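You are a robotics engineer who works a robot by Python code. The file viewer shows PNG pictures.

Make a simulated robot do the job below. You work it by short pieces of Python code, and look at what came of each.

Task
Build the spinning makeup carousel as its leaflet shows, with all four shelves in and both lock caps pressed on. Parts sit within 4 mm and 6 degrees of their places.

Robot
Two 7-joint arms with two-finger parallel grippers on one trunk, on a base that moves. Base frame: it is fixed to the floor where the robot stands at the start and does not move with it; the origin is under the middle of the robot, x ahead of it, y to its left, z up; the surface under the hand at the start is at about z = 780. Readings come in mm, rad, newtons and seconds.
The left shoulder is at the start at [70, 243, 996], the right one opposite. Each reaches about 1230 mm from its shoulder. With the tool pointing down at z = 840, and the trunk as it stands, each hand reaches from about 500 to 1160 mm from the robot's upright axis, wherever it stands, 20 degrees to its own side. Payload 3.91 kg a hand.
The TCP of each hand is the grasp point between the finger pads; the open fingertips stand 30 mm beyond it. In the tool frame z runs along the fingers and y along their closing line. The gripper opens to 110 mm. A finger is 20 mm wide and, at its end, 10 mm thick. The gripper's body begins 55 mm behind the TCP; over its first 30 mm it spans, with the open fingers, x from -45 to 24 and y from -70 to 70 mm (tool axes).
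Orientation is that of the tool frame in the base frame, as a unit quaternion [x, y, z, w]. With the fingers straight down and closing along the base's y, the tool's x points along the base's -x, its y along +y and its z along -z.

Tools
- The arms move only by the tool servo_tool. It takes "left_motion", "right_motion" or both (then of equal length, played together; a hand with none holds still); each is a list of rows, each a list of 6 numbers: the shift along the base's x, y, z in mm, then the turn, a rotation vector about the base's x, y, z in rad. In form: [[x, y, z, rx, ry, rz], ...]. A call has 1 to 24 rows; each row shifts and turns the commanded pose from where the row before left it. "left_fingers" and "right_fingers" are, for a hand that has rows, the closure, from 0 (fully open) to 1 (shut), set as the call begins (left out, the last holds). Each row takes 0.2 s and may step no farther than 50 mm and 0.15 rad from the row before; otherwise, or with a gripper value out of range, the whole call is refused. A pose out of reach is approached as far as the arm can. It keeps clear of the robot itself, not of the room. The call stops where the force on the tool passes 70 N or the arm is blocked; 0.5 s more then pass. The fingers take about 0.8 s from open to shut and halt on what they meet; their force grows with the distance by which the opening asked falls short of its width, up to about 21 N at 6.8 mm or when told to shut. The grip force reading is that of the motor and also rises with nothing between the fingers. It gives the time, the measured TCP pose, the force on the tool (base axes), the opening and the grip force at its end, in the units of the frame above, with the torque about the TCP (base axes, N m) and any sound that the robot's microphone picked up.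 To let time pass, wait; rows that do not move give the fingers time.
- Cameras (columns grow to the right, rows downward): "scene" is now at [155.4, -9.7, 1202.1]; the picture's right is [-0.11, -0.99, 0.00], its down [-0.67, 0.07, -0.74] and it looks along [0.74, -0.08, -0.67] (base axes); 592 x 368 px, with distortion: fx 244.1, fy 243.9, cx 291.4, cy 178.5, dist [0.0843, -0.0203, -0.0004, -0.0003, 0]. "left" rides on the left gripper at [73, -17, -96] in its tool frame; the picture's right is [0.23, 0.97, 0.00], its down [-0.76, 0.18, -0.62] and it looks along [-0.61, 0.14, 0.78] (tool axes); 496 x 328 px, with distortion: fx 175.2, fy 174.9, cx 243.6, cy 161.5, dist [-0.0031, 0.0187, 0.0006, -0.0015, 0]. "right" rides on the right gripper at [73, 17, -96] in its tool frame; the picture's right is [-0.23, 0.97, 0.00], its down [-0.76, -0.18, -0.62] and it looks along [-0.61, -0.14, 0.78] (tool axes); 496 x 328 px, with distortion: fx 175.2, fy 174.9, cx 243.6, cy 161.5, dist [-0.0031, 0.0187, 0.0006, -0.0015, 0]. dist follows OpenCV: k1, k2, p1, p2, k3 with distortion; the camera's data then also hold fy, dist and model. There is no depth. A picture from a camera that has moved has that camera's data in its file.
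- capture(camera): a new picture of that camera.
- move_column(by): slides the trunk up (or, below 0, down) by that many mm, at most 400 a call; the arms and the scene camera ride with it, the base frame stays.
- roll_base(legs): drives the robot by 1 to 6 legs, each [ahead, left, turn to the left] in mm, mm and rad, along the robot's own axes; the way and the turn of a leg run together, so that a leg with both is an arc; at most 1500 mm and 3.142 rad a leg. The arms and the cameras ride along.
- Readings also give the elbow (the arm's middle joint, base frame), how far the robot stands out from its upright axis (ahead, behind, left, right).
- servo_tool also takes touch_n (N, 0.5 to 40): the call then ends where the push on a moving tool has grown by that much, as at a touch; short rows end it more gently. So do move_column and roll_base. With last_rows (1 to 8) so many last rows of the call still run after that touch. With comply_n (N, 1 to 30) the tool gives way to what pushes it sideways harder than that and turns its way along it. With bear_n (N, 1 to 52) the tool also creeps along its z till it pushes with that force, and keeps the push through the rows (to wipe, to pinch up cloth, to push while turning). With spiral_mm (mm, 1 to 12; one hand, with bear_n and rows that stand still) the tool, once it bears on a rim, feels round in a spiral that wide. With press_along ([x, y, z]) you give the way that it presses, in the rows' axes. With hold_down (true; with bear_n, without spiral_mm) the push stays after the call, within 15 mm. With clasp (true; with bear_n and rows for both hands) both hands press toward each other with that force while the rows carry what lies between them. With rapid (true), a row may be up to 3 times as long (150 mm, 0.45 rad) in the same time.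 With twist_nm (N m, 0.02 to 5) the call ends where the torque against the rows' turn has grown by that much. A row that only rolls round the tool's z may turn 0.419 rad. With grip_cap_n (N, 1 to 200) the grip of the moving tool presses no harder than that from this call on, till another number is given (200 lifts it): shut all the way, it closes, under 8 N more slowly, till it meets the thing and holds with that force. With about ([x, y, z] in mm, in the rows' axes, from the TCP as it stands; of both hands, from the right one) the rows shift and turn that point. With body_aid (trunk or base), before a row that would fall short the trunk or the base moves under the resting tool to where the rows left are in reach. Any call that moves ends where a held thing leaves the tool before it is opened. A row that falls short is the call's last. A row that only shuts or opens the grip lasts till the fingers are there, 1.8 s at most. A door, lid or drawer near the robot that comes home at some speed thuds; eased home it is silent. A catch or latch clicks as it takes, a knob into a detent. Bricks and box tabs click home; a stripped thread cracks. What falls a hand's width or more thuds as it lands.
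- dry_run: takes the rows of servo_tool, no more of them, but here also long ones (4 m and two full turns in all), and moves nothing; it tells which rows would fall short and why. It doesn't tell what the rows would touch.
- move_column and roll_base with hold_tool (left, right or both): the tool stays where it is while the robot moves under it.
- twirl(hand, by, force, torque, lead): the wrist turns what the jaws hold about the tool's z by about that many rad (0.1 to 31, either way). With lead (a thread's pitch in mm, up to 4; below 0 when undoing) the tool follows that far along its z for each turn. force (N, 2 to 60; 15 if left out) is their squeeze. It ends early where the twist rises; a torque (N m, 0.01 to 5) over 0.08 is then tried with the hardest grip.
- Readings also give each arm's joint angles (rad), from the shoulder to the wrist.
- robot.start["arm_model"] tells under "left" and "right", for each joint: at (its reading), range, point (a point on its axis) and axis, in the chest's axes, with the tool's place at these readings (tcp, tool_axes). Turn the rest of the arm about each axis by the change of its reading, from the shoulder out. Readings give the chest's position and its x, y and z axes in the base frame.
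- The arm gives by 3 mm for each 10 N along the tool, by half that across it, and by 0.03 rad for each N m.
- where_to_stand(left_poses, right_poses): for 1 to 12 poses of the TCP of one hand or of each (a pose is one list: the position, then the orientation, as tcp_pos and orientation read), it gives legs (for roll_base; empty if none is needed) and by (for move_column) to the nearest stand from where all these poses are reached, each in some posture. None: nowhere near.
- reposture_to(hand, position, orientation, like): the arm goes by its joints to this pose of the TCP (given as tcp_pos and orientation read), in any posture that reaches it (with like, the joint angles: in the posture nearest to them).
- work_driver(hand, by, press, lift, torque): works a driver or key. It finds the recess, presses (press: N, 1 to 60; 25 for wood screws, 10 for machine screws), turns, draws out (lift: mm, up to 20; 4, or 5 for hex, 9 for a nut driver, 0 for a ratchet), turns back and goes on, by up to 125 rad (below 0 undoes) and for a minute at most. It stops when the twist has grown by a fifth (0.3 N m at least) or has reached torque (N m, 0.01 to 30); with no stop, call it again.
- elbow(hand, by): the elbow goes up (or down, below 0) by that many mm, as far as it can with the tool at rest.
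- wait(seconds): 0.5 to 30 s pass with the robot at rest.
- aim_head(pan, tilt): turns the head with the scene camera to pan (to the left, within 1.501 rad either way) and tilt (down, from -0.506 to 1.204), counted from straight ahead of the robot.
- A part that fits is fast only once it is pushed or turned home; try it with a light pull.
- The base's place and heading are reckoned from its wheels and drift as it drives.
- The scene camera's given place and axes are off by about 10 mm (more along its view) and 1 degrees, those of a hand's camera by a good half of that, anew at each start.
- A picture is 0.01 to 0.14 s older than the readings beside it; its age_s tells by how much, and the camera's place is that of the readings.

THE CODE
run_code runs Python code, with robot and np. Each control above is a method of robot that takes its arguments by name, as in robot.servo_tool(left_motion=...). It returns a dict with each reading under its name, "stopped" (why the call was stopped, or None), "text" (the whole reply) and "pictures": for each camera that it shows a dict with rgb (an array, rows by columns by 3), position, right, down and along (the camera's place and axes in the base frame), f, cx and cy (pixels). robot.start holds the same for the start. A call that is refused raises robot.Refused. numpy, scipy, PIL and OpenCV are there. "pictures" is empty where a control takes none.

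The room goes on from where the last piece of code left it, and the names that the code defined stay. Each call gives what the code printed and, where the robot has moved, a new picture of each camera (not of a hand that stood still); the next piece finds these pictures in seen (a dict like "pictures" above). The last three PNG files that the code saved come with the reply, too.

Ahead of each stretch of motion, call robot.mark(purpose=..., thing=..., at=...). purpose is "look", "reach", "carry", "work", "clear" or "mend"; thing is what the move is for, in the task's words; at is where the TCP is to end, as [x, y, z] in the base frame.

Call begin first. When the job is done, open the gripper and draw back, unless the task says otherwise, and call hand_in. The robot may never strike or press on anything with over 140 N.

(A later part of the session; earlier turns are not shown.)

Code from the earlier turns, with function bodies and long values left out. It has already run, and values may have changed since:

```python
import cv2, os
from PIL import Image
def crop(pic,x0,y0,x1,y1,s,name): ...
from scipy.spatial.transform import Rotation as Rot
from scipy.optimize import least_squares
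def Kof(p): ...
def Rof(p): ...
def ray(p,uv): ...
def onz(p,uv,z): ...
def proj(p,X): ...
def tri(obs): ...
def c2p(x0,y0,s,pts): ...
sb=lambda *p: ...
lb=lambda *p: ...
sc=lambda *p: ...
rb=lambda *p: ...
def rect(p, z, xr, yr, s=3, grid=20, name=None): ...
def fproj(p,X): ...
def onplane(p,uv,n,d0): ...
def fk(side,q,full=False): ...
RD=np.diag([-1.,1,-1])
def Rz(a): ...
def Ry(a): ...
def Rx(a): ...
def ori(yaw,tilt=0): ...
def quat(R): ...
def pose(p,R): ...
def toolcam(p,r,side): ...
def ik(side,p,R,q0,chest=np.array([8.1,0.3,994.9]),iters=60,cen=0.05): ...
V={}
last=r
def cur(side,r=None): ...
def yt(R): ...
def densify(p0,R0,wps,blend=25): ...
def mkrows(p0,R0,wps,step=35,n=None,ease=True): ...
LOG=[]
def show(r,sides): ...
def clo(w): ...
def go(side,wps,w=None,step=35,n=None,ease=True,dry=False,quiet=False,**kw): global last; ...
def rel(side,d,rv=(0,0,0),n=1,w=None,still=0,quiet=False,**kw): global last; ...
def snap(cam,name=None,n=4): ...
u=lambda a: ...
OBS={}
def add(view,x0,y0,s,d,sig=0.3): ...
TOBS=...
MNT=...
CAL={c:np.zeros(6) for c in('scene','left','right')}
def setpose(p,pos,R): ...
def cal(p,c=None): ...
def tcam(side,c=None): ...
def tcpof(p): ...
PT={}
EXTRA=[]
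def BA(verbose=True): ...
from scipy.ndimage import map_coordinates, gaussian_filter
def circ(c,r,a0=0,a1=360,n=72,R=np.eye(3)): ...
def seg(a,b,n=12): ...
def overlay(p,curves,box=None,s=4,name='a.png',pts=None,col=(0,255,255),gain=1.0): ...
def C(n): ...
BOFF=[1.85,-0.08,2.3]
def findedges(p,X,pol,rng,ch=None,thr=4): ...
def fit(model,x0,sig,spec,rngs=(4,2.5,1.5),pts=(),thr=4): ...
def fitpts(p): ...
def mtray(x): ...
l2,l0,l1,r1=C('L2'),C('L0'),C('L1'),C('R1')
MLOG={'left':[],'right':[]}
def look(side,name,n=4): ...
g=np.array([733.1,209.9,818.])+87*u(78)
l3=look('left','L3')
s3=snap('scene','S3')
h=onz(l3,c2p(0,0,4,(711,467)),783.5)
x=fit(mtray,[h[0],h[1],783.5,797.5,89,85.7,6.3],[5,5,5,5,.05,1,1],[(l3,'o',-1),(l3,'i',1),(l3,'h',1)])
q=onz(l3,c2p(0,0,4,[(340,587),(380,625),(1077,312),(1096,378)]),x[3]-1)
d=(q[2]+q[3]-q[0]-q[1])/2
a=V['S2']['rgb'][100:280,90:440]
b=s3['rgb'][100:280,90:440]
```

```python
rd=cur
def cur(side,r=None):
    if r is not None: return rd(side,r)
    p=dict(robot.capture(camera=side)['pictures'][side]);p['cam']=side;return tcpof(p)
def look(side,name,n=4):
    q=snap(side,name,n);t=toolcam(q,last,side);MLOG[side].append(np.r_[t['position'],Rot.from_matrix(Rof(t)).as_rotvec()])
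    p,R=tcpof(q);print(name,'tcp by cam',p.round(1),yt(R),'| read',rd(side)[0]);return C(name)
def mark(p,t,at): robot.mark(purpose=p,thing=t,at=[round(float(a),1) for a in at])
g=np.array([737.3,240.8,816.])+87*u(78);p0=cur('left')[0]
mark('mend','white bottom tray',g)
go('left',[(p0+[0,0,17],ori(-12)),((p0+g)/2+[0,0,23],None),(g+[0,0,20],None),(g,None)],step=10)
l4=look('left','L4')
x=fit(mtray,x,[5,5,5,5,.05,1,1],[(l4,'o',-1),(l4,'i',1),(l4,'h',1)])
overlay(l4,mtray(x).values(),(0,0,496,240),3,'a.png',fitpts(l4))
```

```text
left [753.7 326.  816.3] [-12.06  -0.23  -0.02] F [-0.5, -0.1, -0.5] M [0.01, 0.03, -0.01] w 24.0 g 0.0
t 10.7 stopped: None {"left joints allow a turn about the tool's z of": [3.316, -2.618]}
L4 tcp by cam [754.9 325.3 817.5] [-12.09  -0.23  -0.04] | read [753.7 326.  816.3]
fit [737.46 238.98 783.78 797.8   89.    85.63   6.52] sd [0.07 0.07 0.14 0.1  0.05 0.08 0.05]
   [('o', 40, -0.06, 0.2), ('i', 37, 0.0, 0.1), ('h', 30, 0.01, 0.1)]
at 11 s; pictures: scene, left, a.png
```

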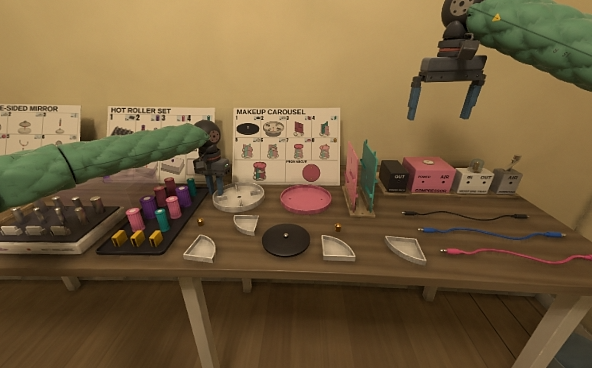

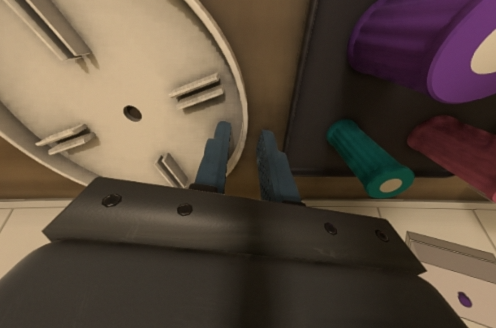

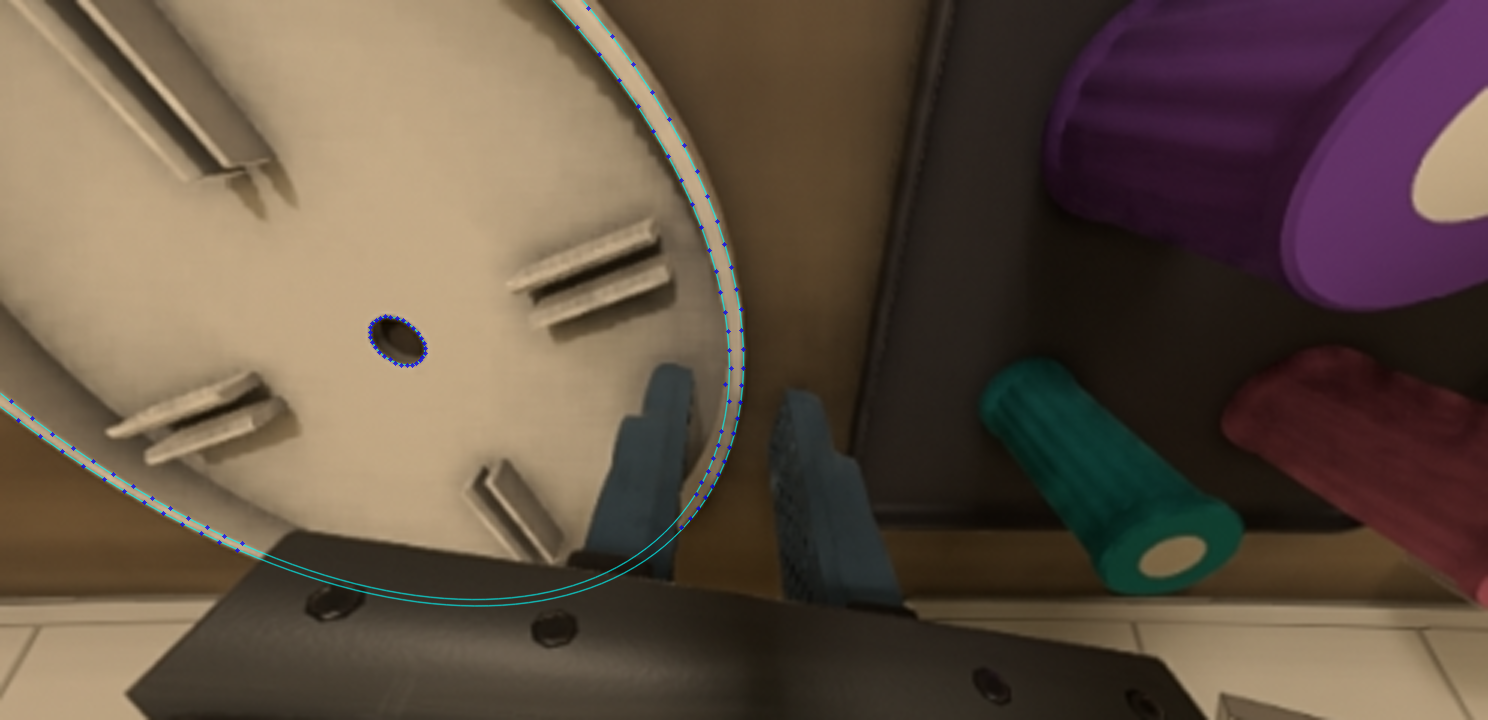

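```python
mark('reach','white bottom tray',[755,325,815])
rel('left',[0,-0.5,-2.0],w=0,still=4)
l5=look('left','L5')
mark('carry','white bottom tray',np.array([521,58,822])+87*u(57))
rel('left',[-5,-5,45],n=4,still=1)
l6=look('left','L6')
def T(n):
    p=V[n];return cal(setpose(p,RD@MNT[p['cam']][0],RD@MNT[p['cam']][1]))   # hand frame: x fwd, y left, z up at yaw 0
def mtrayH(x):
    c=np.array(x[:3]);R=Rx(x[3])@Ry(x[4])
    return {'o':circ(c+R@[0,0,14],89,n=120,R=R),'i':circ(c+R@[0,0,14],85.65,n=120,R=R),'h':circ(c,6.5,n=30,R=R)}
xh=[0,-87,-32,0,0]
for n in('L4','L5','L6'):
    t=T(n);xh=fit(mtrayH,xh,[5,5,5,5,5],[(t,'o',-1),(t,'i',1),(t,'h',1)],rngs=(7,4,2,1.5))
overlay(t,mtrayH(xh).values(),(0,0,496,240),3,'a.png',fitpts(t))
```

```text
left [755.1 325.5 815.8] [-11.93  -0.23  -0.02] F [1.7, 0.3, 2.6] M [-0.07, -0.05, 0.07] w 3.4 g 20.9
t 11.8 stopped: None {'left_mean force': [0.35, -0.35, 1.51], 'right_mean force': [-0.11, 0.13, -0.06], "left joints allow a turn about the tool's z of": [3.316, -2.618]}
L5 tcp by cam [756.3 325.2 816.8] [-12.    -0.21   0.14] | read [755.1 325.5 815.8]
left [748.9 319.1 859.5] [-12.17  -0.11  -0.01] F [-0.8, -0.5, -0.7] M [0.14, -0.05, 0.05] w 3.4 g 21.1
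t 13.0 stopped: None {"left joints allow a turn about the tool's z of": [3.316, -2.618]}
L6 tcp by cam [749.5 320.5 859.6] [-12.16  -0.07   0.06] | read [748.9 319.1 859.5]
fit [  1.26 -88.03 -33.95  -0.12  -0.25] sd [0.07 0.04 0.13 0.13 0.17]
   [('o', 40, -0.05, 0.11), ('i', 38, 0.1, 0.19), ('h', 30, -0.0, 0.1)]
fit [ -1.51 -86.17 -33.03  -0.1   -0.3 ] sd [0.07 0.05 0.15 0.12 0.17]
   [('o', 28, -0.09, 0.1), ('i', 33, 0.1, 0.11), ('h', 30, 0.03, 0.1)]
fit [ -1.86 -86.07 -33.6    0.45  -0.22] sd [0.07 0.06 0.15 0.12 0.15]
   [('o', 27, -0.1, 0.1), ('i', 33, 0.1, 0.11), ('h', 29, 0.01, 0.1)]
at 13 s; pictures: scene, left, a.png
```

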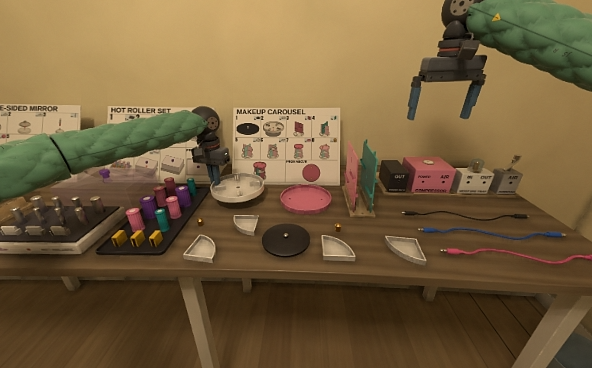

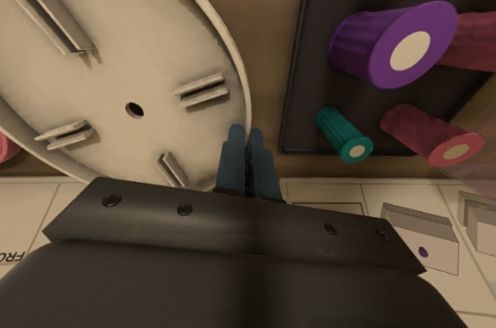

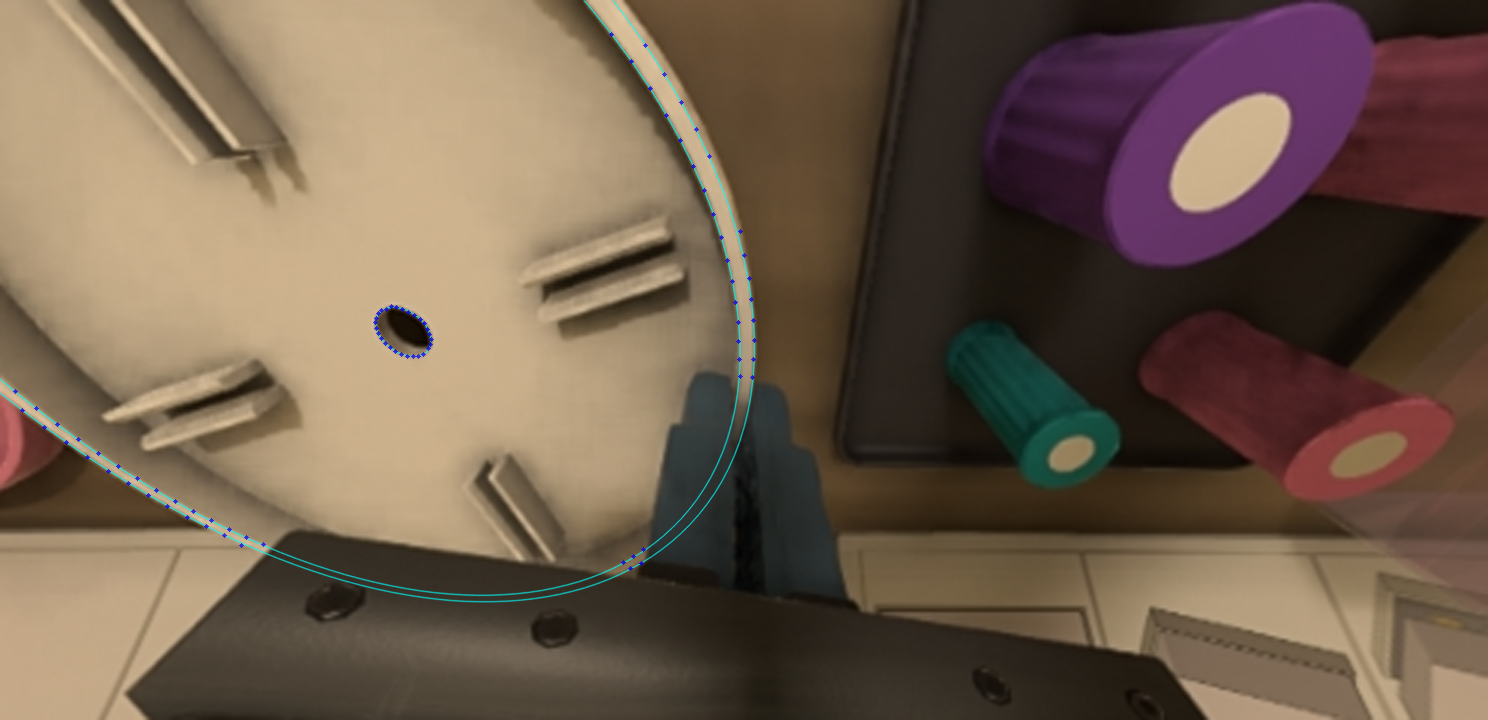

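```python
VN={}
def BA(verbose=True):
    global BOFF
    names=sorted({k for v,k in OBS if sum(1 for v2,k2 in OBS if k2==k)>1});views=sorted({v for v,k in OBS})
    X0=[PT[k] if k in PT else tri([(C(v),o[0]) for (v,kk),o in OBS.items() if kk==k])[0] for k in names]
    byv={v:[(names.index(k),o[0],o[1]) for (vv,k),o in OBS.items() if vv==v and k in names] for v in views}
    views=[v for v in views if byv[v]];nv=len(views)
    def unpack(x): return {'scene':x[:6],'left':x[6:12],'right':x[12:18]},x[18:21],x[21:21+6*nv].reshape(-1,6),x[21+6*nv:].reshape(-1,3)
    def res(x,det=False):
        Cc,b,N,X=unpack(x);out=[];D={}
        for j,v in enumerate(views):
            p=cal(V[v],Cc[V[v]['cam']]+N[j])
            if v in('S0','L0','R0'):
                Rb=cv2.Rodrigues(np.array([0,0,b[2]/1000]))[0];p=setpose(p,Rb@p['position']+[b[0],b[1],0],Rb@Rof(p))
            i=[a[0] for a in byv[v]];e=fproj(p,X[i])-np.array([a[1] for a in byv[v]]);D[v]=e
            e=(e/np.array([a[2] for a in byv[v]])[:,None]).ravel();out.append(e/(1+(e/2.5)**2)**.25)
        for j,(s,xyz,uv) in enumerate(TOBS):
            e=fproj(tcam(s,Cc[s]),xyz)[0]-uv;out.append(e/1.0);D['T%d'%j]=e
        out+=[Cc['scene']/[6,6,10,12,12,12],Cc['left']/[3.5,3.5,5,7,7,7],Cc['right']/[3.5,3.5,5,7,7,7],b/[5,5,8],(N/[.7,.7,.7,1.5,1.5,1.5]).ravel()]
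        Pd=dict(zip(names,X))
        for f in EXTRA: out.append(np.atleast_1d(f(Pd,Cc)))
        return D if det else np.concatenate(out)
    x0=np.r_[CAL['scene'],CAL['left'],CAL['right'],BOFF,np.ravel([VN.get(v,np.zeros(6)) for v in views]),np.ravel(X0)]
    s=least_squares(res,x0,max_nfev=8,method='trf')
    Cc,BOFF,N,X=unpack(s.x);sd=np.sqrt(np.diag(np.linalg.inv(s.jac.T@s.jac)))
    CAL.update(Cc);PT.update(dict(zip(names,X)));VN.update(dict(zip(views,N)))
    print(Cc,BOFF,'\nsd',sd[:21])
    D=res(s.x,True)
    for v in D:
        if v[0]=='T':print(v,D[v].round(1),end=' ')
        else: print(v,'rms',D[v].std().round(2),VN[v].round(1),[(names[byv[v][i][0]],D[v][i].round(1)) for i in range(len(D[v])) if abs(D[v][i]).max()>0.7])
    print()
    if verbose:
        for k,x,e in zip(names,X,sd[21+6*nv:].reshape(-1,3)):print(k,x.round(1),e.round(1))
def C(n):
    p=cal(V[n],CAL[V[n]['cam']]+VN.get(n,0))
    if n in('S0','L0','R0'):
        Rb=Rz(np.degrees(BOFF[2]/1000));p=setpose(p,Rb@p['position']+[BOFF[0],BOFF[1],0],Rb@Rof(p))
    return p
def ex1(P,Cc):
    z=np.array([P[k][2] for k in P if k.startswith('sh')]);o=list((z-z.mean())/0.4)
    z=np.array([P[k][2] for k in('greenfar','greennear','pinkfar','pinknear','pinkslot')]);o+=list((z-z.mean())/0.4)
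    z=np.array([P[k][2] for k in('rackFL','rackNL','rackNR')]);o+=list((z-z.mean())/0.7)
    o+=[(P['tophL'][2]-P['tophR'][2])/0.2,(P['tophL'][2]-P['trayhole'][2])/0.7,(P['pegfar'][2]-P['pegnear'][2])/0.3,(P['trayhole'][2]-783.5)/2]
    return np.array(o)
EXTRA[:]=[ex1]
add('L3',0,0,3,{'groll':(1345,572)});add('L4',0,0,3,{'groll':(1172,556)});add('L6',0,0,3,{'groll':(1071,454),'proll':(1230,153),'rroll':(1368,462)})
TOBS.append(('left',(10,0,30),c2p(0,0,3,(742,380))))
import time;t0=time.time();BA();print(time.time()-t0)
def mbase(x):
    return {'t':circ((x[0],x[1],x[2]),x[3],-80,80,60),'tl':circ((x[0],x[1],x[2]),x[3],-125,30,60),'t0':circ((x[0],x[1],x[2]),x[3],-160,0,60),'p':circ((x[0],x[1],x[4]),x[5],n=24),'all':circ((x[0],x[1],x[2]),x[3])}
s0,s1,l0,l1=C('S0'),C('S1'),C('L0'),C('L1')
xb=fit(mbase,[521.6,58.6,788,65,797,5.5],[3,3,4,2,3,1],[(s0,'t',1),(s1,'t',1),(l1,'tl',1),(l0,'t0',1),(l1,'p',-1),(s0,'p',-1)],rngs=(2,1.5))
ims=[overlay(s0,mbase(xb).values(),(210,180,285,245),9,None),overlay(l1,mbase(xb).values(),(100,57,175,122),9,None)]
Image.fromarray(np.hstack(ims)).save('a.png')
t=T('L6');q=onz(t,c2p(0,0,3,[(103,416),(141,447),(668,218),(684,265),(521,278),(539,314)]),xh[2]+13);print(q)
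d=(q[2]+q[3]-q[0]-q[1])/2;print(np.degrees(np.arctan2(d[1],d[0])),np.linalg.norm(d),q[:4].mean(0))
```

```text
{'scene': array([-1.943,  2.755,  1.045, -1.437, -3.547, 10.606]), 'left': array([-0.426,  1.073,  1.047,  4.278,  3.539, -0.099]), 'right': array([ 3.263,  2.016,  1.137, -5.575,  6.865,  4.532])} [2.52  0.298 1.92 ] 
sd [1.983 1.806 1.301 2.515 2.666 1.89  0.453 0.461 0.936 2.094 2.116 2.05  0.614 0.672 0.903 3.674 2.854 2.498 0.843 1.179 1.5  ]
L0 rms 0.24 [ 0.6  0.2 -0.5  0.9  0.4  0. ] []
L1 rms 0.35 [-0.   0.4 -0.1 -1.1  0.4  0.2] [('shA_2', array([-1.4,  0. ])), ('rackNR', array([ 0. , -0.9]))]
L2 rms 0.04 [-0.3 -0.4  0.3  0.1 -0.4 -0.2] []
L3 rms 0.03 [-0.3  0.2  0.3 -0.1 -0.3  0.1] []
L4 rms 0.0 [ 0.1  0.  -0.1 -0.   0.1  0. ] []
L6 rms 0.06 [-0.3 -0.4 -0.3  0.4 -0.2 -0.1] []
R0 rms 0.13 [-0.3  0.1  0.2 -0.4 -0.2  0.4] []
R1 rms 0.14 [ 0.7  0.   0.   0.1  0.8 -0.4] []
S0 rms 0.26 [ 0.1 -0.2  0.2  0.2 -0.   0.3] []
S1 rms 0.22 [-0.2  0.2 -0.2 -0.2 -0.1 -0.2] [('pinkfar', array([-0.8,  0. ]))]
T0 [ 0.3 -0.1] T1 [0.5 0.2] T2 [ 0.2 -0.4] T3 [-0.8 -0.5] T4 [1.  0.5] T5 [ 0.  -0.1] T6 [0.1 0.8] T7 [-0.8 -1.3] T8 [0.3 0.5] T9 [-0.6  0.2] 
greenfar [ 815.7 -189.7  965.8] [1.2 0.8 1. ]
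greennear [ 650.9 -190.6  966. ] [0.9 0.8 1. ]
groll [750.8 407.7 844.2] [1.  1.  1.2]
knob [867.3 427.9 840.3] [3.  1.7 2.3]
lT1 [885.8  84.3 865.8] [1.9 1.5 1.6]
lT2 [842.8  85.3 790.7] [1.9 1.4 1.8]
lcapA [851.2 -16.1 804.8] [1.8 1.2 1.8]
lcapB [872.6 -16.  841.9] [1.8 1.3 1.7]
leafc [877.9 -15.9 816. ] [31.8  1.4 16. ]
lx1 [929.4 -16.1 942.9] [1.9 1.5 1.6]
pegfar [ 787.5 -190.1  979.7] [1.1 0.8 1.1]
pegnear [ 677.9 -190.1  979.7] [0.9 0.8 1.1]
pin [522.1  57.8 796.4] [1.2 0.9 1.5]
pinkfar [ 815.3 -137.7  966. ] [1.2 0.8 1. ]
pinknear [ 651.7 -139.5  965.8] [0.8 0.8 1. ]
pinkslot [ 734.2 -138.1  965.4] [1.  0.8 1. ]
proll [685.9 407.5 844.3] [0.7 1.  1.3]
rackFL [ 826.4 -134.4  785.5] [1.8 1.3 1.4]
rackNL [ 639.2 -132.4  785.1] [1.1 0.9 1.2]
rackNR [ 638.6 -207.8  785.3] [1.2 1.  1.3]
screw [ 648.3 -170.9  786.7] [1.1 0.9 1.2]
shA_2 [436.7 227.2 791.2] [0.9 1.  1.2]
shA_apex [447.  303.5 791.5] [0.9 0.9 1.2]
shA_far [522.9 292.6 791.3] [0.8 0.8 1.2]
shB_1 [615.1 224.5 791.6] [1.  0.8 1.2]
shB_2 [538.8 146.8 791.2] [0.9 0.8 1.2]
shB_apex [614.8 147.4 791.4] [1.  0.8 1.2]
shC_1 [532.2 -39.4 791.4] [1.1 1.  1.2]
shC_2 [ 457.2 -115.4  791.4] [1.1 1.2 1.2]
shC_apex [456.2 -38.3 791.2] [1.  1.  1.2]
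shD_1 [ 537.6 -206.6  791.3] [1.7 1.4 1.2]
shD_2 [ 454.6 -276.1  791.4] [1.7 1.6 1.2]
shD_apex [ 529.9 -284.4  791.4] [1.9 1.6 1.2]
tophL [732.   59.8 783. ] [1.2 0.8 1.1]
tophR [731.6 -50.2 783. ] [1.3 1.  1.1]
trayhole [732.4 209.9 783.4] [0.8 0.7 1.1]
4.165147542953491
fit [522.41  57.52 785.08  65.5  796.29   5.95] sd [0.16 0.1  0.29 0.21 0.29 0.12]
   [('t', 60, -0.0, 0.1), ('t', 60, 0.09, 0.1), ('tl', 56, -0.09, 0.1), ('t0', 25, -0.08, 0.12), ('p', 24, -0.08, 0.08), ('p', 24, 0.03, 0.1)]
[[  31.634 -151.742  -20.601]
 [  40.075 -147.531  -20.601]
 [ -46.293  -24.009  -20.601]
 [ -38.118  -19.307  -20.601]
 [ -27.378  -52.797  -20.601]
 [ -20.243  -48.999  -20.601]]
121.38102023422182 149.90658527896122 [ -3.175 -85.647 -20.601]
at 13 s; pictures: a.png
```

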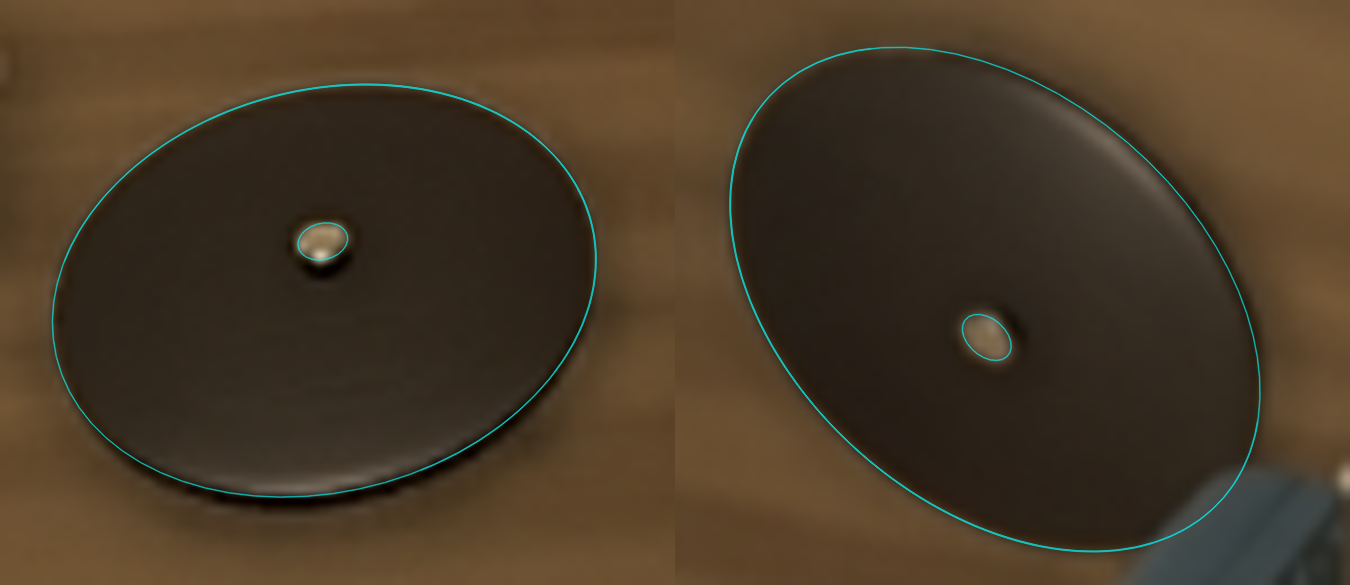

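```python
t=T('L6');xh=fit(mtrayH,xh,[5,5,5,5,5],[(t,'o',-1),(t,'i',1),(t,'h',1)])
CC=np.array([522.3,57.6,0])
Rh=Rz(-76.4)@Rx(-0.4)
g=CC+[0,0,804]-Rh@xh[:3];print(g)
p0=cur('left')[0]
wp=[(np.r_[(g+(p0-g)*0.12)[:2],862],Rh@RD),(g+[0,0,10],None),(g,None)]
go('left',wp,dry=True)
mark('carry','white bottom tray',g-[0,0,13])
go('left',wp,step=28)
l7=look('left','L7');snap('scene','S7')
t=T('L7');xh=fit(mtrayH,xh,[5,5,5,5,5],[(t,'o',-1),(t,'i',1),(t,'h',1)])
p,R=cur('left');print('hole',p+R@RD@xh[:3])
overlay(l7,[circ(CC+[0,0,796.4],6),circ(p+R@RD@xh[:3],6.5),circ(p+R@RD@xh[:3]-[0,0,3.5],6.5)],(110,90,160,130),20,'a.png')
crop(V['S7'],230,150,350,270,8,'b.png')
```

```text
fit [ -1.2  -86.23 -34.54   0.27  -0.02] sd [0.07 0.06 0.15 0.12 0.16]
   [('o', 27, -0.09, 0.16), ('i', 33, 0.13, 0.13), ('h', 29, 0.0, 0.1)]
[606.629  76.762 837.937]
every row is in reach
left [605.7  76.4 840. ] [-76.19  -0.06  -0.48] F [0.3, -0.4, -1.1] M [0.04, -0.11, 0.03] w 3.4 g 20.9
t 17.1 stopped: None {"left joints allow a turn about the tool's z of": [2.793, -3.142]}
L7 tcp by cam [606.2  76.1 840.2] [-76.21  -0.1   -0.36] | read [605.7  76.4 840. ]
fit [ -1.1  -86.36 -35.23   0.25  -0.3 ] sd [0.07 0.05 0.14 0.11 0.15]
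   [('o', 30, -0.02, 0.12), ('i', 34, 0.01, 0.1), ('h', 30, 0.04, 0.08)]
hole [521.796  56.587 805.481]
at 17 s; pictures: scene, left, a.png, b.png
```

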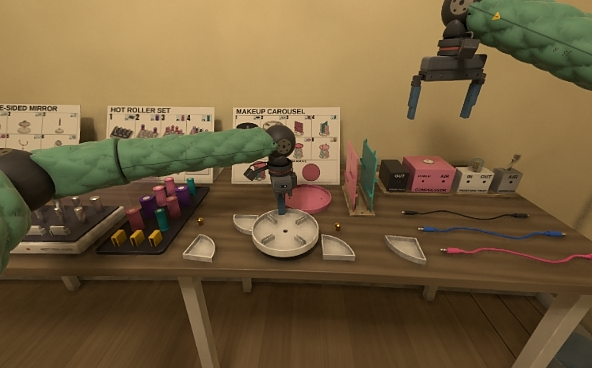

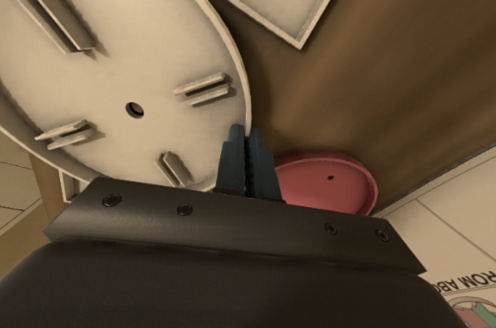

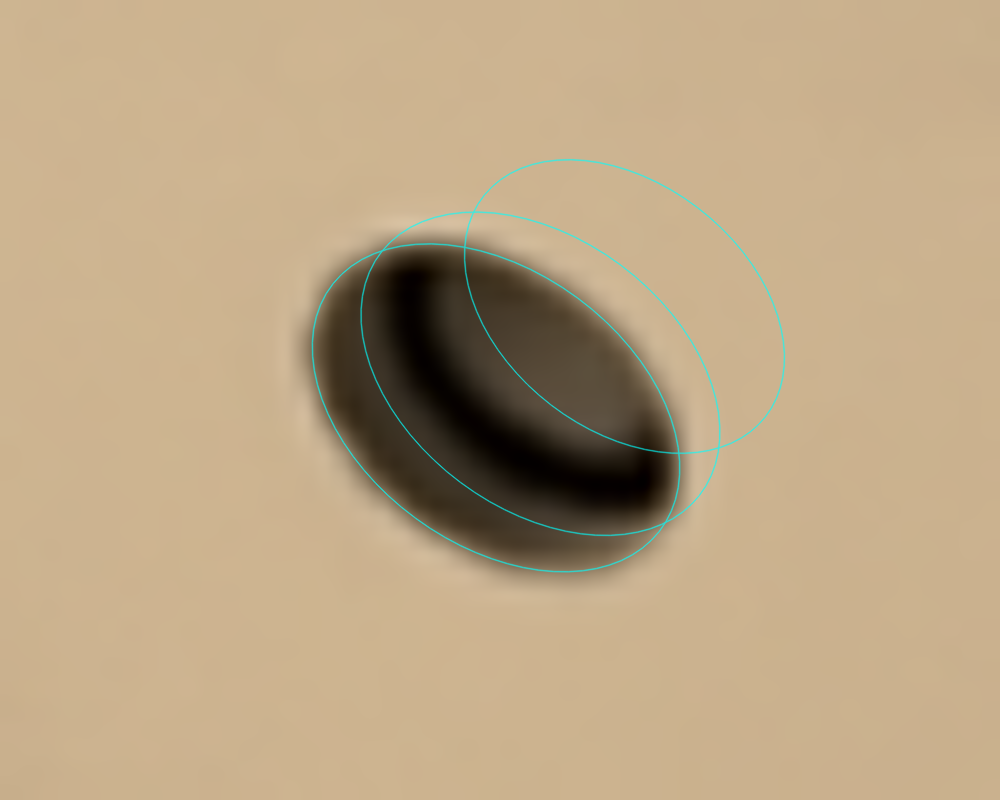

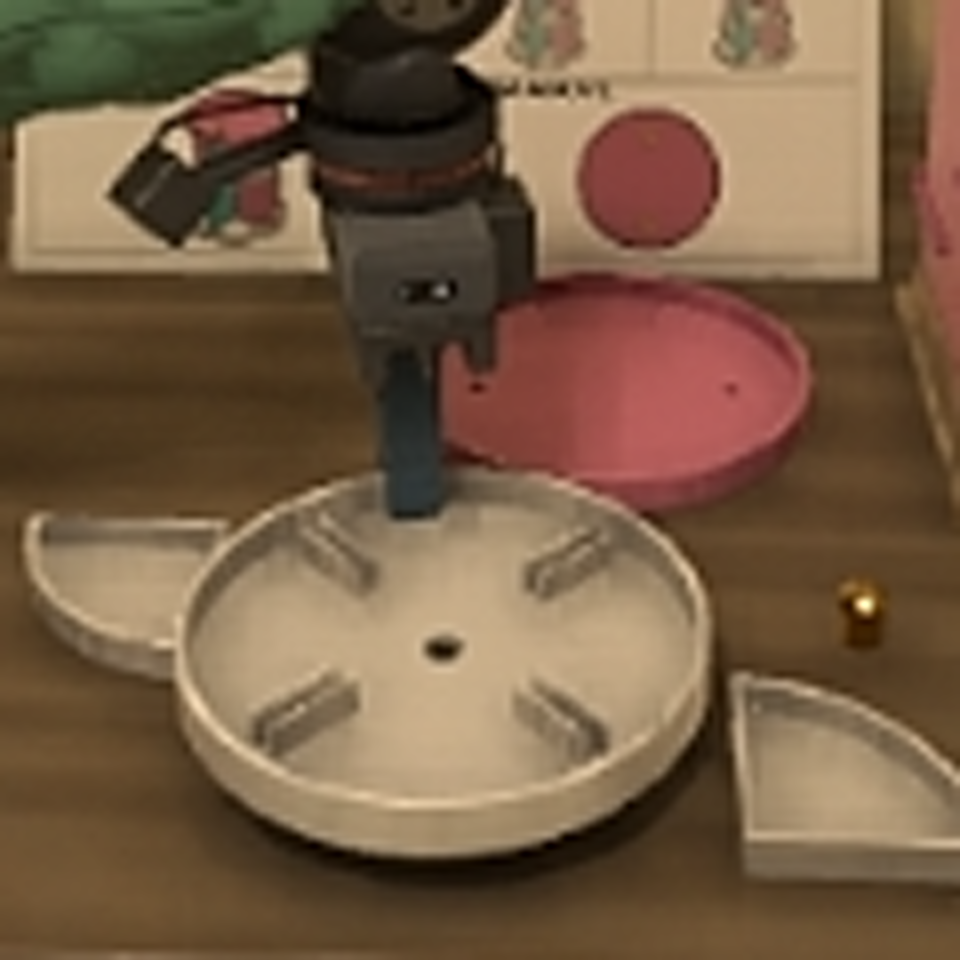

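```python
rel('left',[0,0,-19],n=10,touch_n=3)
l8=look('left','L8')
t=T('L8');xh=fit(mtrayH,xh,[5,5,5,5,5],[(t,'o',-1),(t,'i',1)],rngs=(5,3,2))
p,R=cur('left');print('hole',p+R@RD@xh[:3])
overlay(l8,[circ(p+R@RD@xh[:3],6.5)],(110,90,160,130),20,'a.png')
crop(snap('scene','S8'),230,180,350,270,8,'b.png')
```

```text
left [606.2  75.5 834.3] [-76.19  -0.06  -0.48] F [-0.2, -0.2, -2.2] M [0.02, -0.07, -0.02] w 3.4 g 21.1
t 18.6 stopped: stopped in row 5 (left hand): the force on the tool changed by as much as was asked; the commanded pose now lies on the row's line, as far along as the tool got {"left joints allow a turn about the tool's z of": [2.793, -3.142], 'stopped in row 5 (left hand)': "the force on the tool changed by as much as was asked; the commanded pose now lies on the row's line, as far along as the tool got"}
L8 tcp by cam [605.1  74.7 833.8] [-76.24  -0.11  -0.61] | read [606.2  75.5 834.3]
fit [ -1.22 -86.35 -34.76  -0.43  -0.27] sd [0.26 0.09 0.39 0.2  0.21]
   [('o', 28, -0.05, 0.14), ('i', 36, 0.01, 0.06)]
hole [520.582  55.332 799.942]
at 19 s; pictures: scene, left, a.png, b.png
```

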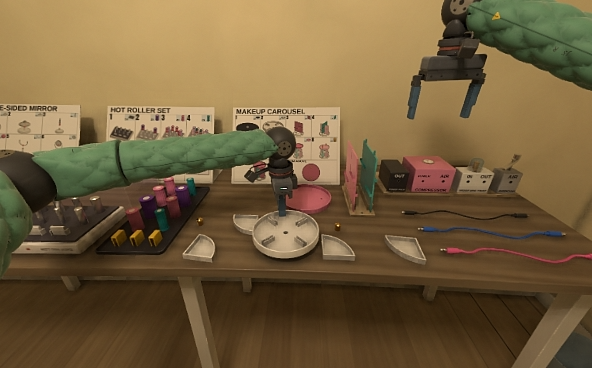

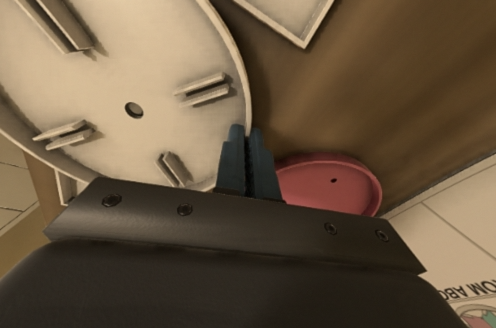

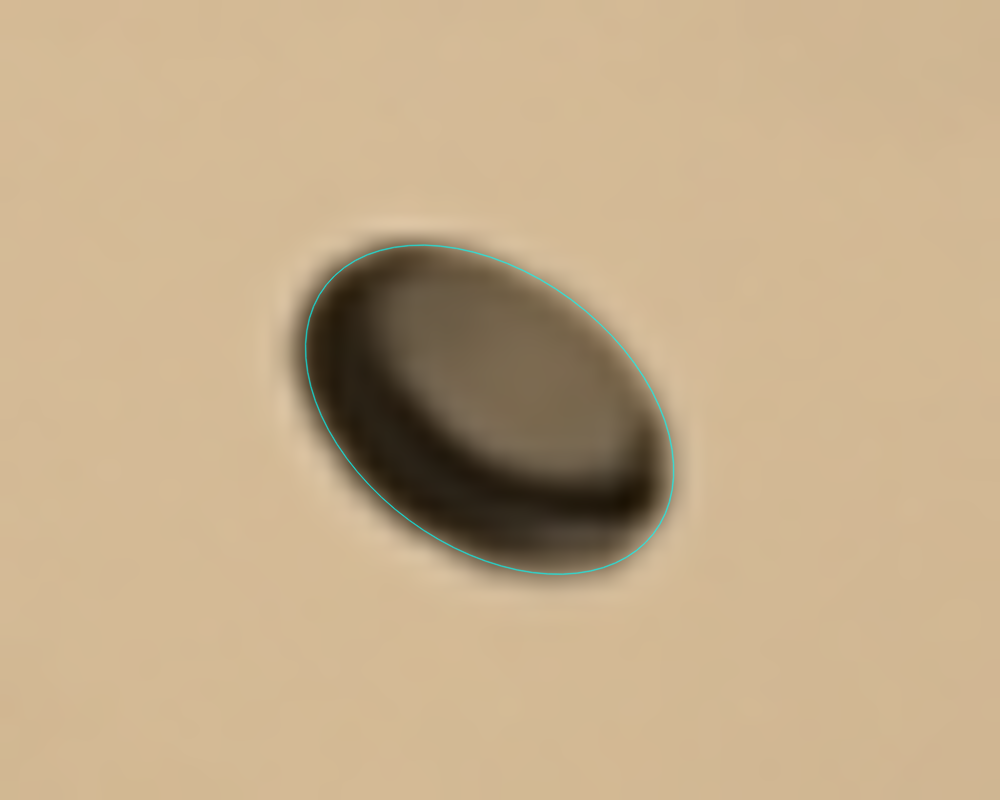

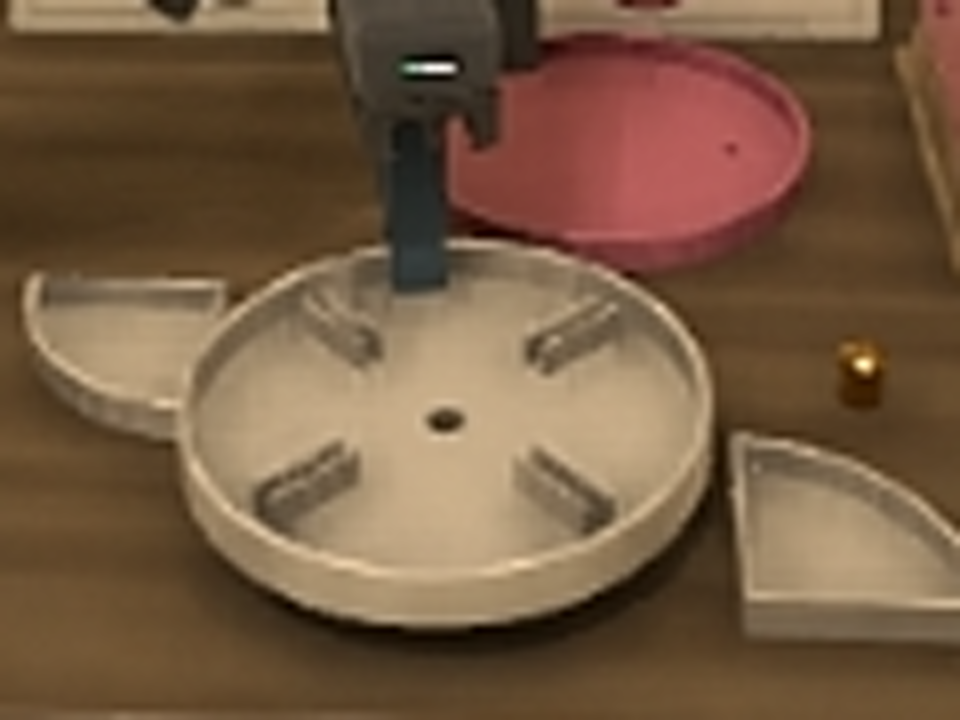

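```python
hc=p+R@RD@xh[:3]
def mh(x): return {'h':circ((x[0],x[1],hc[2]),x[2],n=40)}
xx=fit(mh,[hc[0],hc[1],6.5],[3,3,.3],[(l8,'h',1)],rngs=(2,1.5));hc[:2]=xx[:2]
ims=[]
for z in(hc[2]-3,hc[2]-4):
    im=rect(l8,z,(hc[0]-12,hc[0]+12),(hc[1]-12,hc[1]+12),28,0)
    im=np.clip(im*1.5,0,255).astype(np.uint8)
    for r_ in(5,6.5):cv2.circle(im,(336,336),int(r_*28),(0,255,255),1)
    ims.append(im[:672,:672])
Image.fromarray(np.hstack(ims)).save('a.png')
crop(V['S0'],235,195,258,220,30,'b.png')
```

```text
fit [520.35  55.24   6.52] sd [0.05 0.06 0.04]
   [('h', 40, -0.0, 0.1)]
at 19 s; pictures: a.png, b.png
```

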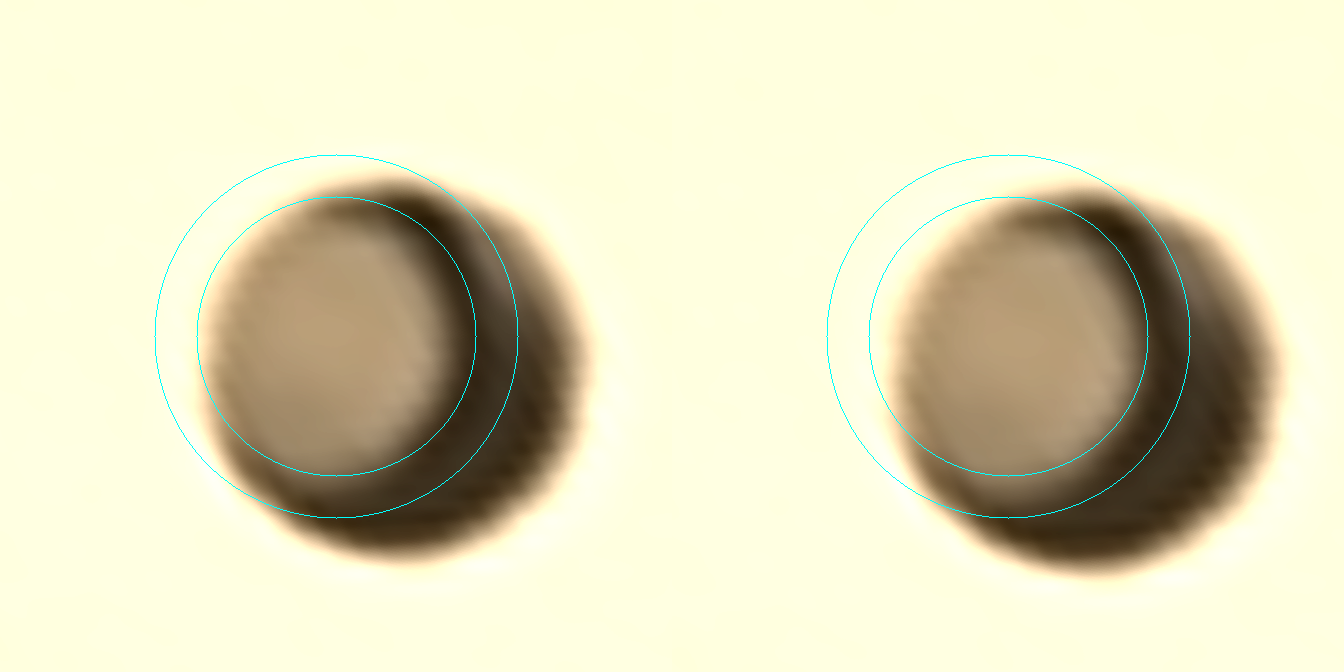

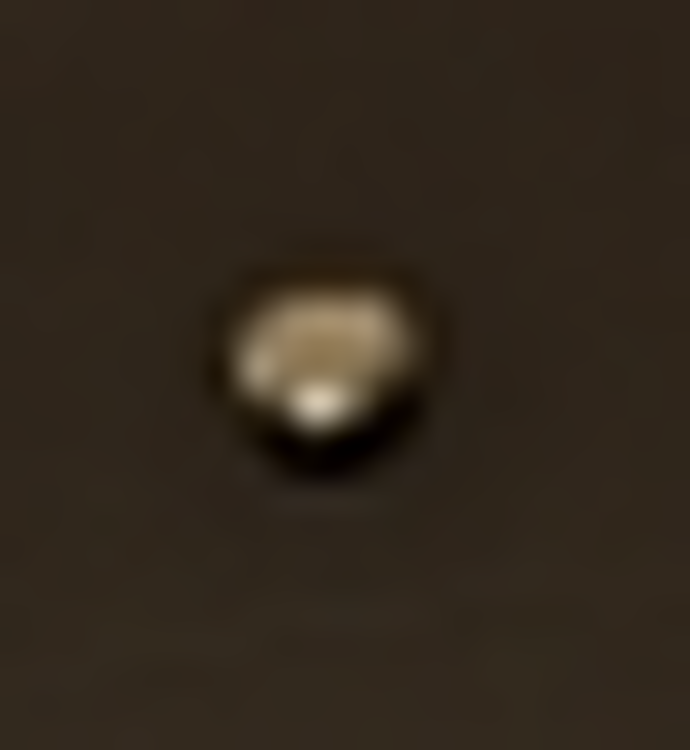

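```python
def rows(side,rr,w=None,**kw):
    global last
    a={side+'_motion':[list(map(float,list(r)+[0]*(6-len(r)))) for r in rr]}
    if w is not None:a[side+'_fingers']=clo(w)
    last=robot.servo_tool(**a,**kw);LOG.append({k:v for k,v in last.items() if k!='pictures'});show(last,[side])
def show(r,sides):
    for s in sides:
        p,R=cur(s,r);print(s,p,yt(R),'F',r[s+'_force'],'M',r[s+'_moment'],'w',r[s+'_gripper_width'],'g',r[s+'_grip_force'])
    ex={k:v for k,v in r.items() if k not in robot.start and not k.startswith('stopped') and 'joints allow' not in k}
    print('t',r['t'],'stopped:',r['stopped'],ex)
rows('left',[[-0.4,1.3,0],[0,0,-0.5]]+[[0,0,-1.5]]*9,touch_n=4)
l9=look('left','L9')
t=T('L9');xh=fit(mtrayH,xh,[5,5,5,5,5],[(t,'o',-1),(t,'i',1)],rngs=(5,3,2))
p,R=cur('left');print('hole',p+R@RD@xh[:3])
overlay(l9,[circ(p+R@RD@xh[:3],6.5)],(110,90,160,130),20,'a.png')
crop(snap('scene','S9'),230,180,350,270,8,'b.png')
```

```text
left [605.6  77.7 828.5] [-76.19  -0.08  -0.64] F [-0.1, 0.1, -0.9] M [-0.03, -0.11, 0.01] w 3.4 g 20.3
t 20.8 stopped: stopped in row 9 (left hand): the force on the tool changed by as much as was asked; the commanded pose now lies on the row's line, as far along as the tool got {}
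L9 tcp by cam [606.6  76.  828.6] [-76.2   -0.03  -0.51] | read [605.6  77.7 828.5]
fit [ -0.93 -86.39 -35.13  -0.14  -0.25] sd [0.24 0.09 0.38 0.2  0.21]
   [('o', 27, -0.09, 0.2), ('i', 35, 0.0, 0.1)]
hole [522.224  56.276 794.262]
at 21 s; pictures: scene, left, a.png, b.png
```

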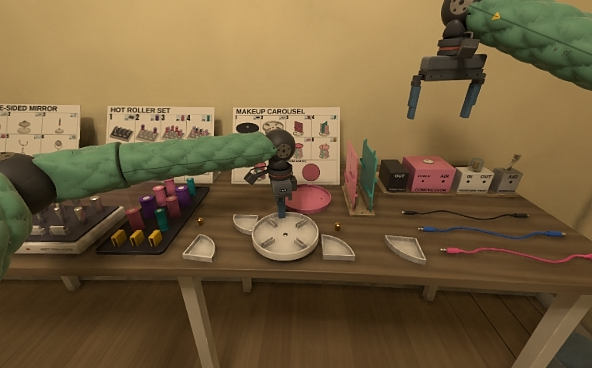

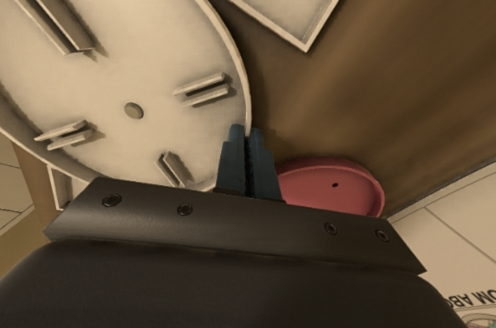

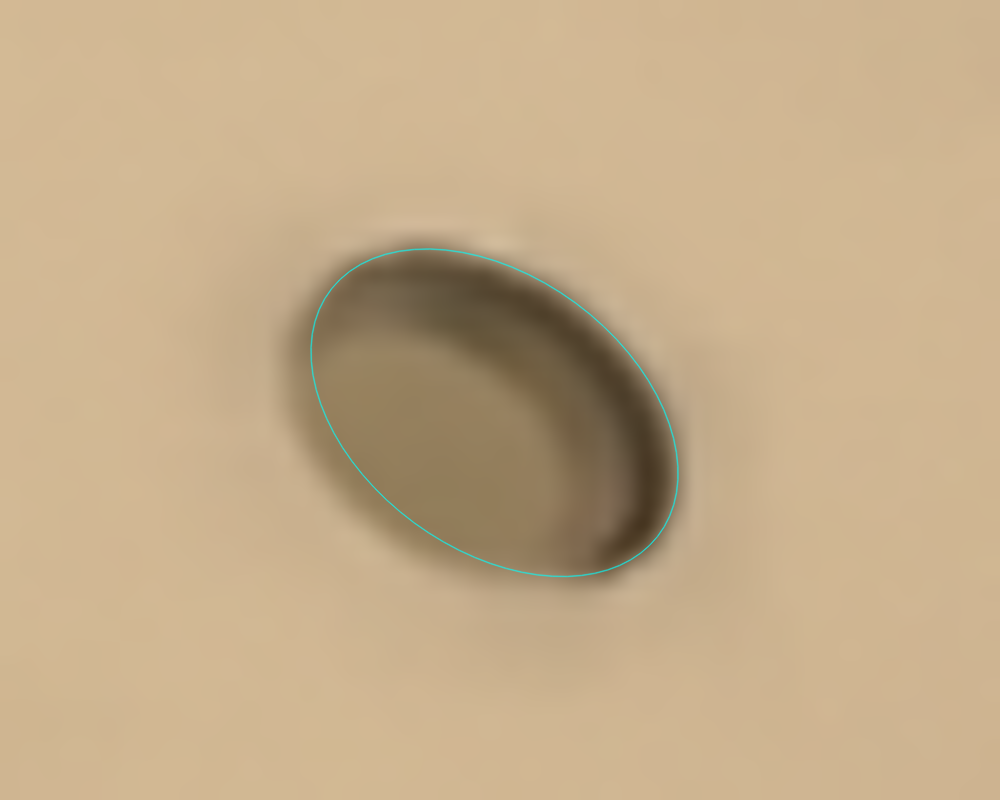

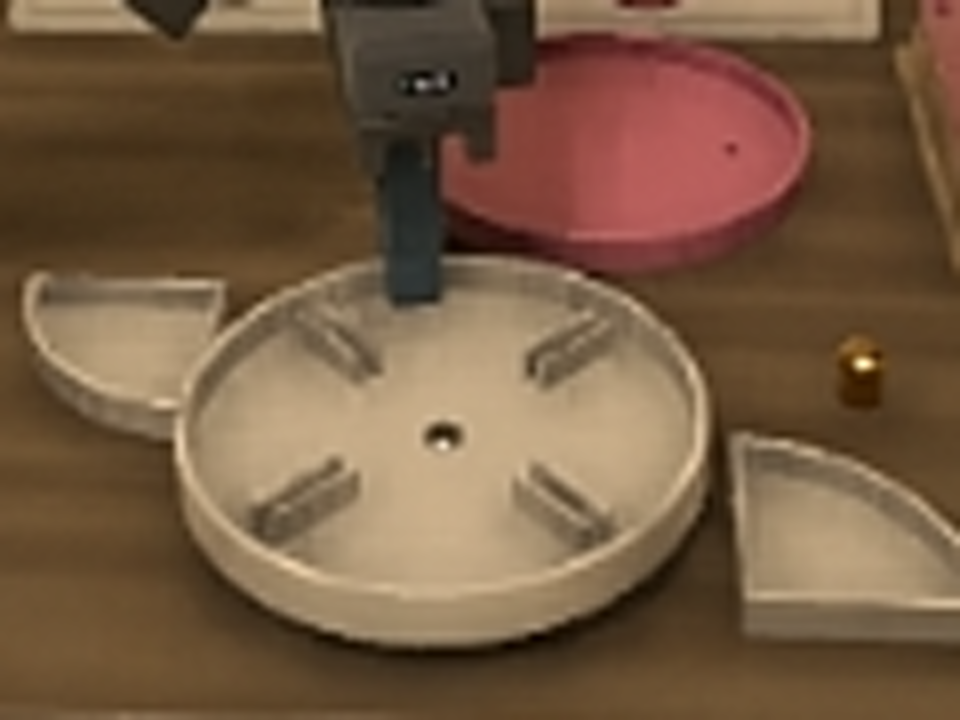

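```python
rel('left',[0,0,-1.2],still=2)
mark('clear','white bottom tray',[545,222,1000])
rel('left',[0,0,0],w=24,still=1)
l10=look('left','L10')
t=T('L10');xh=fit(mtrayH,xh,[5,5,5,5,5],[(t,'o',-1),(t,'i',1)],rngs=(5,3,2))
p,R=cur('left');print('hole',p+R@RD@xh[:3])
overlay(l10,[circ(p+R@RD@xh[:3],6.5)],(110,90,160,130),20,'a.png')
```

```text
left [605.7  77.4 828.5] [-76.19   0.01  -0.57] F [-0.6, 2.6, 1.6] M [-0.01, -0.08, -0.01] w 3.4 g 21.4
t 21.5 stopped: None {'left_mean force': [-0.02, 1.28, 1.17], 'right_mean force': [0.01, -0.2, -0.14]}
left [604.8  76.5 828.3] [-76.19   0.01  -0.57] F [1.9, -0.2, 3.6] M [0.01, -0.03, -0.01] w 22.8 g 0.1
t 22.5 stopped: None {'left_mean force': [1.55, 1.32, 2.98], 'right_mean force': [0.1, 0.13, -0.1]}
L10 tcp by cam [604.4  74.8 829.5] [-76.29  -0.13  -0.56] | read [604.8  76.5 828.3]
fit [ -1.86 -87.6  -34.98   0.08  -0.17] sd [0.24 0.08 0.35 0.2  0.19]
   [('o', 40, -0.0, 0.11), ('i', 35, 0.01, 0.09)]
hole [518.533  55.875 795.355]
at 23 s; pictures: scene, left, a.png
```

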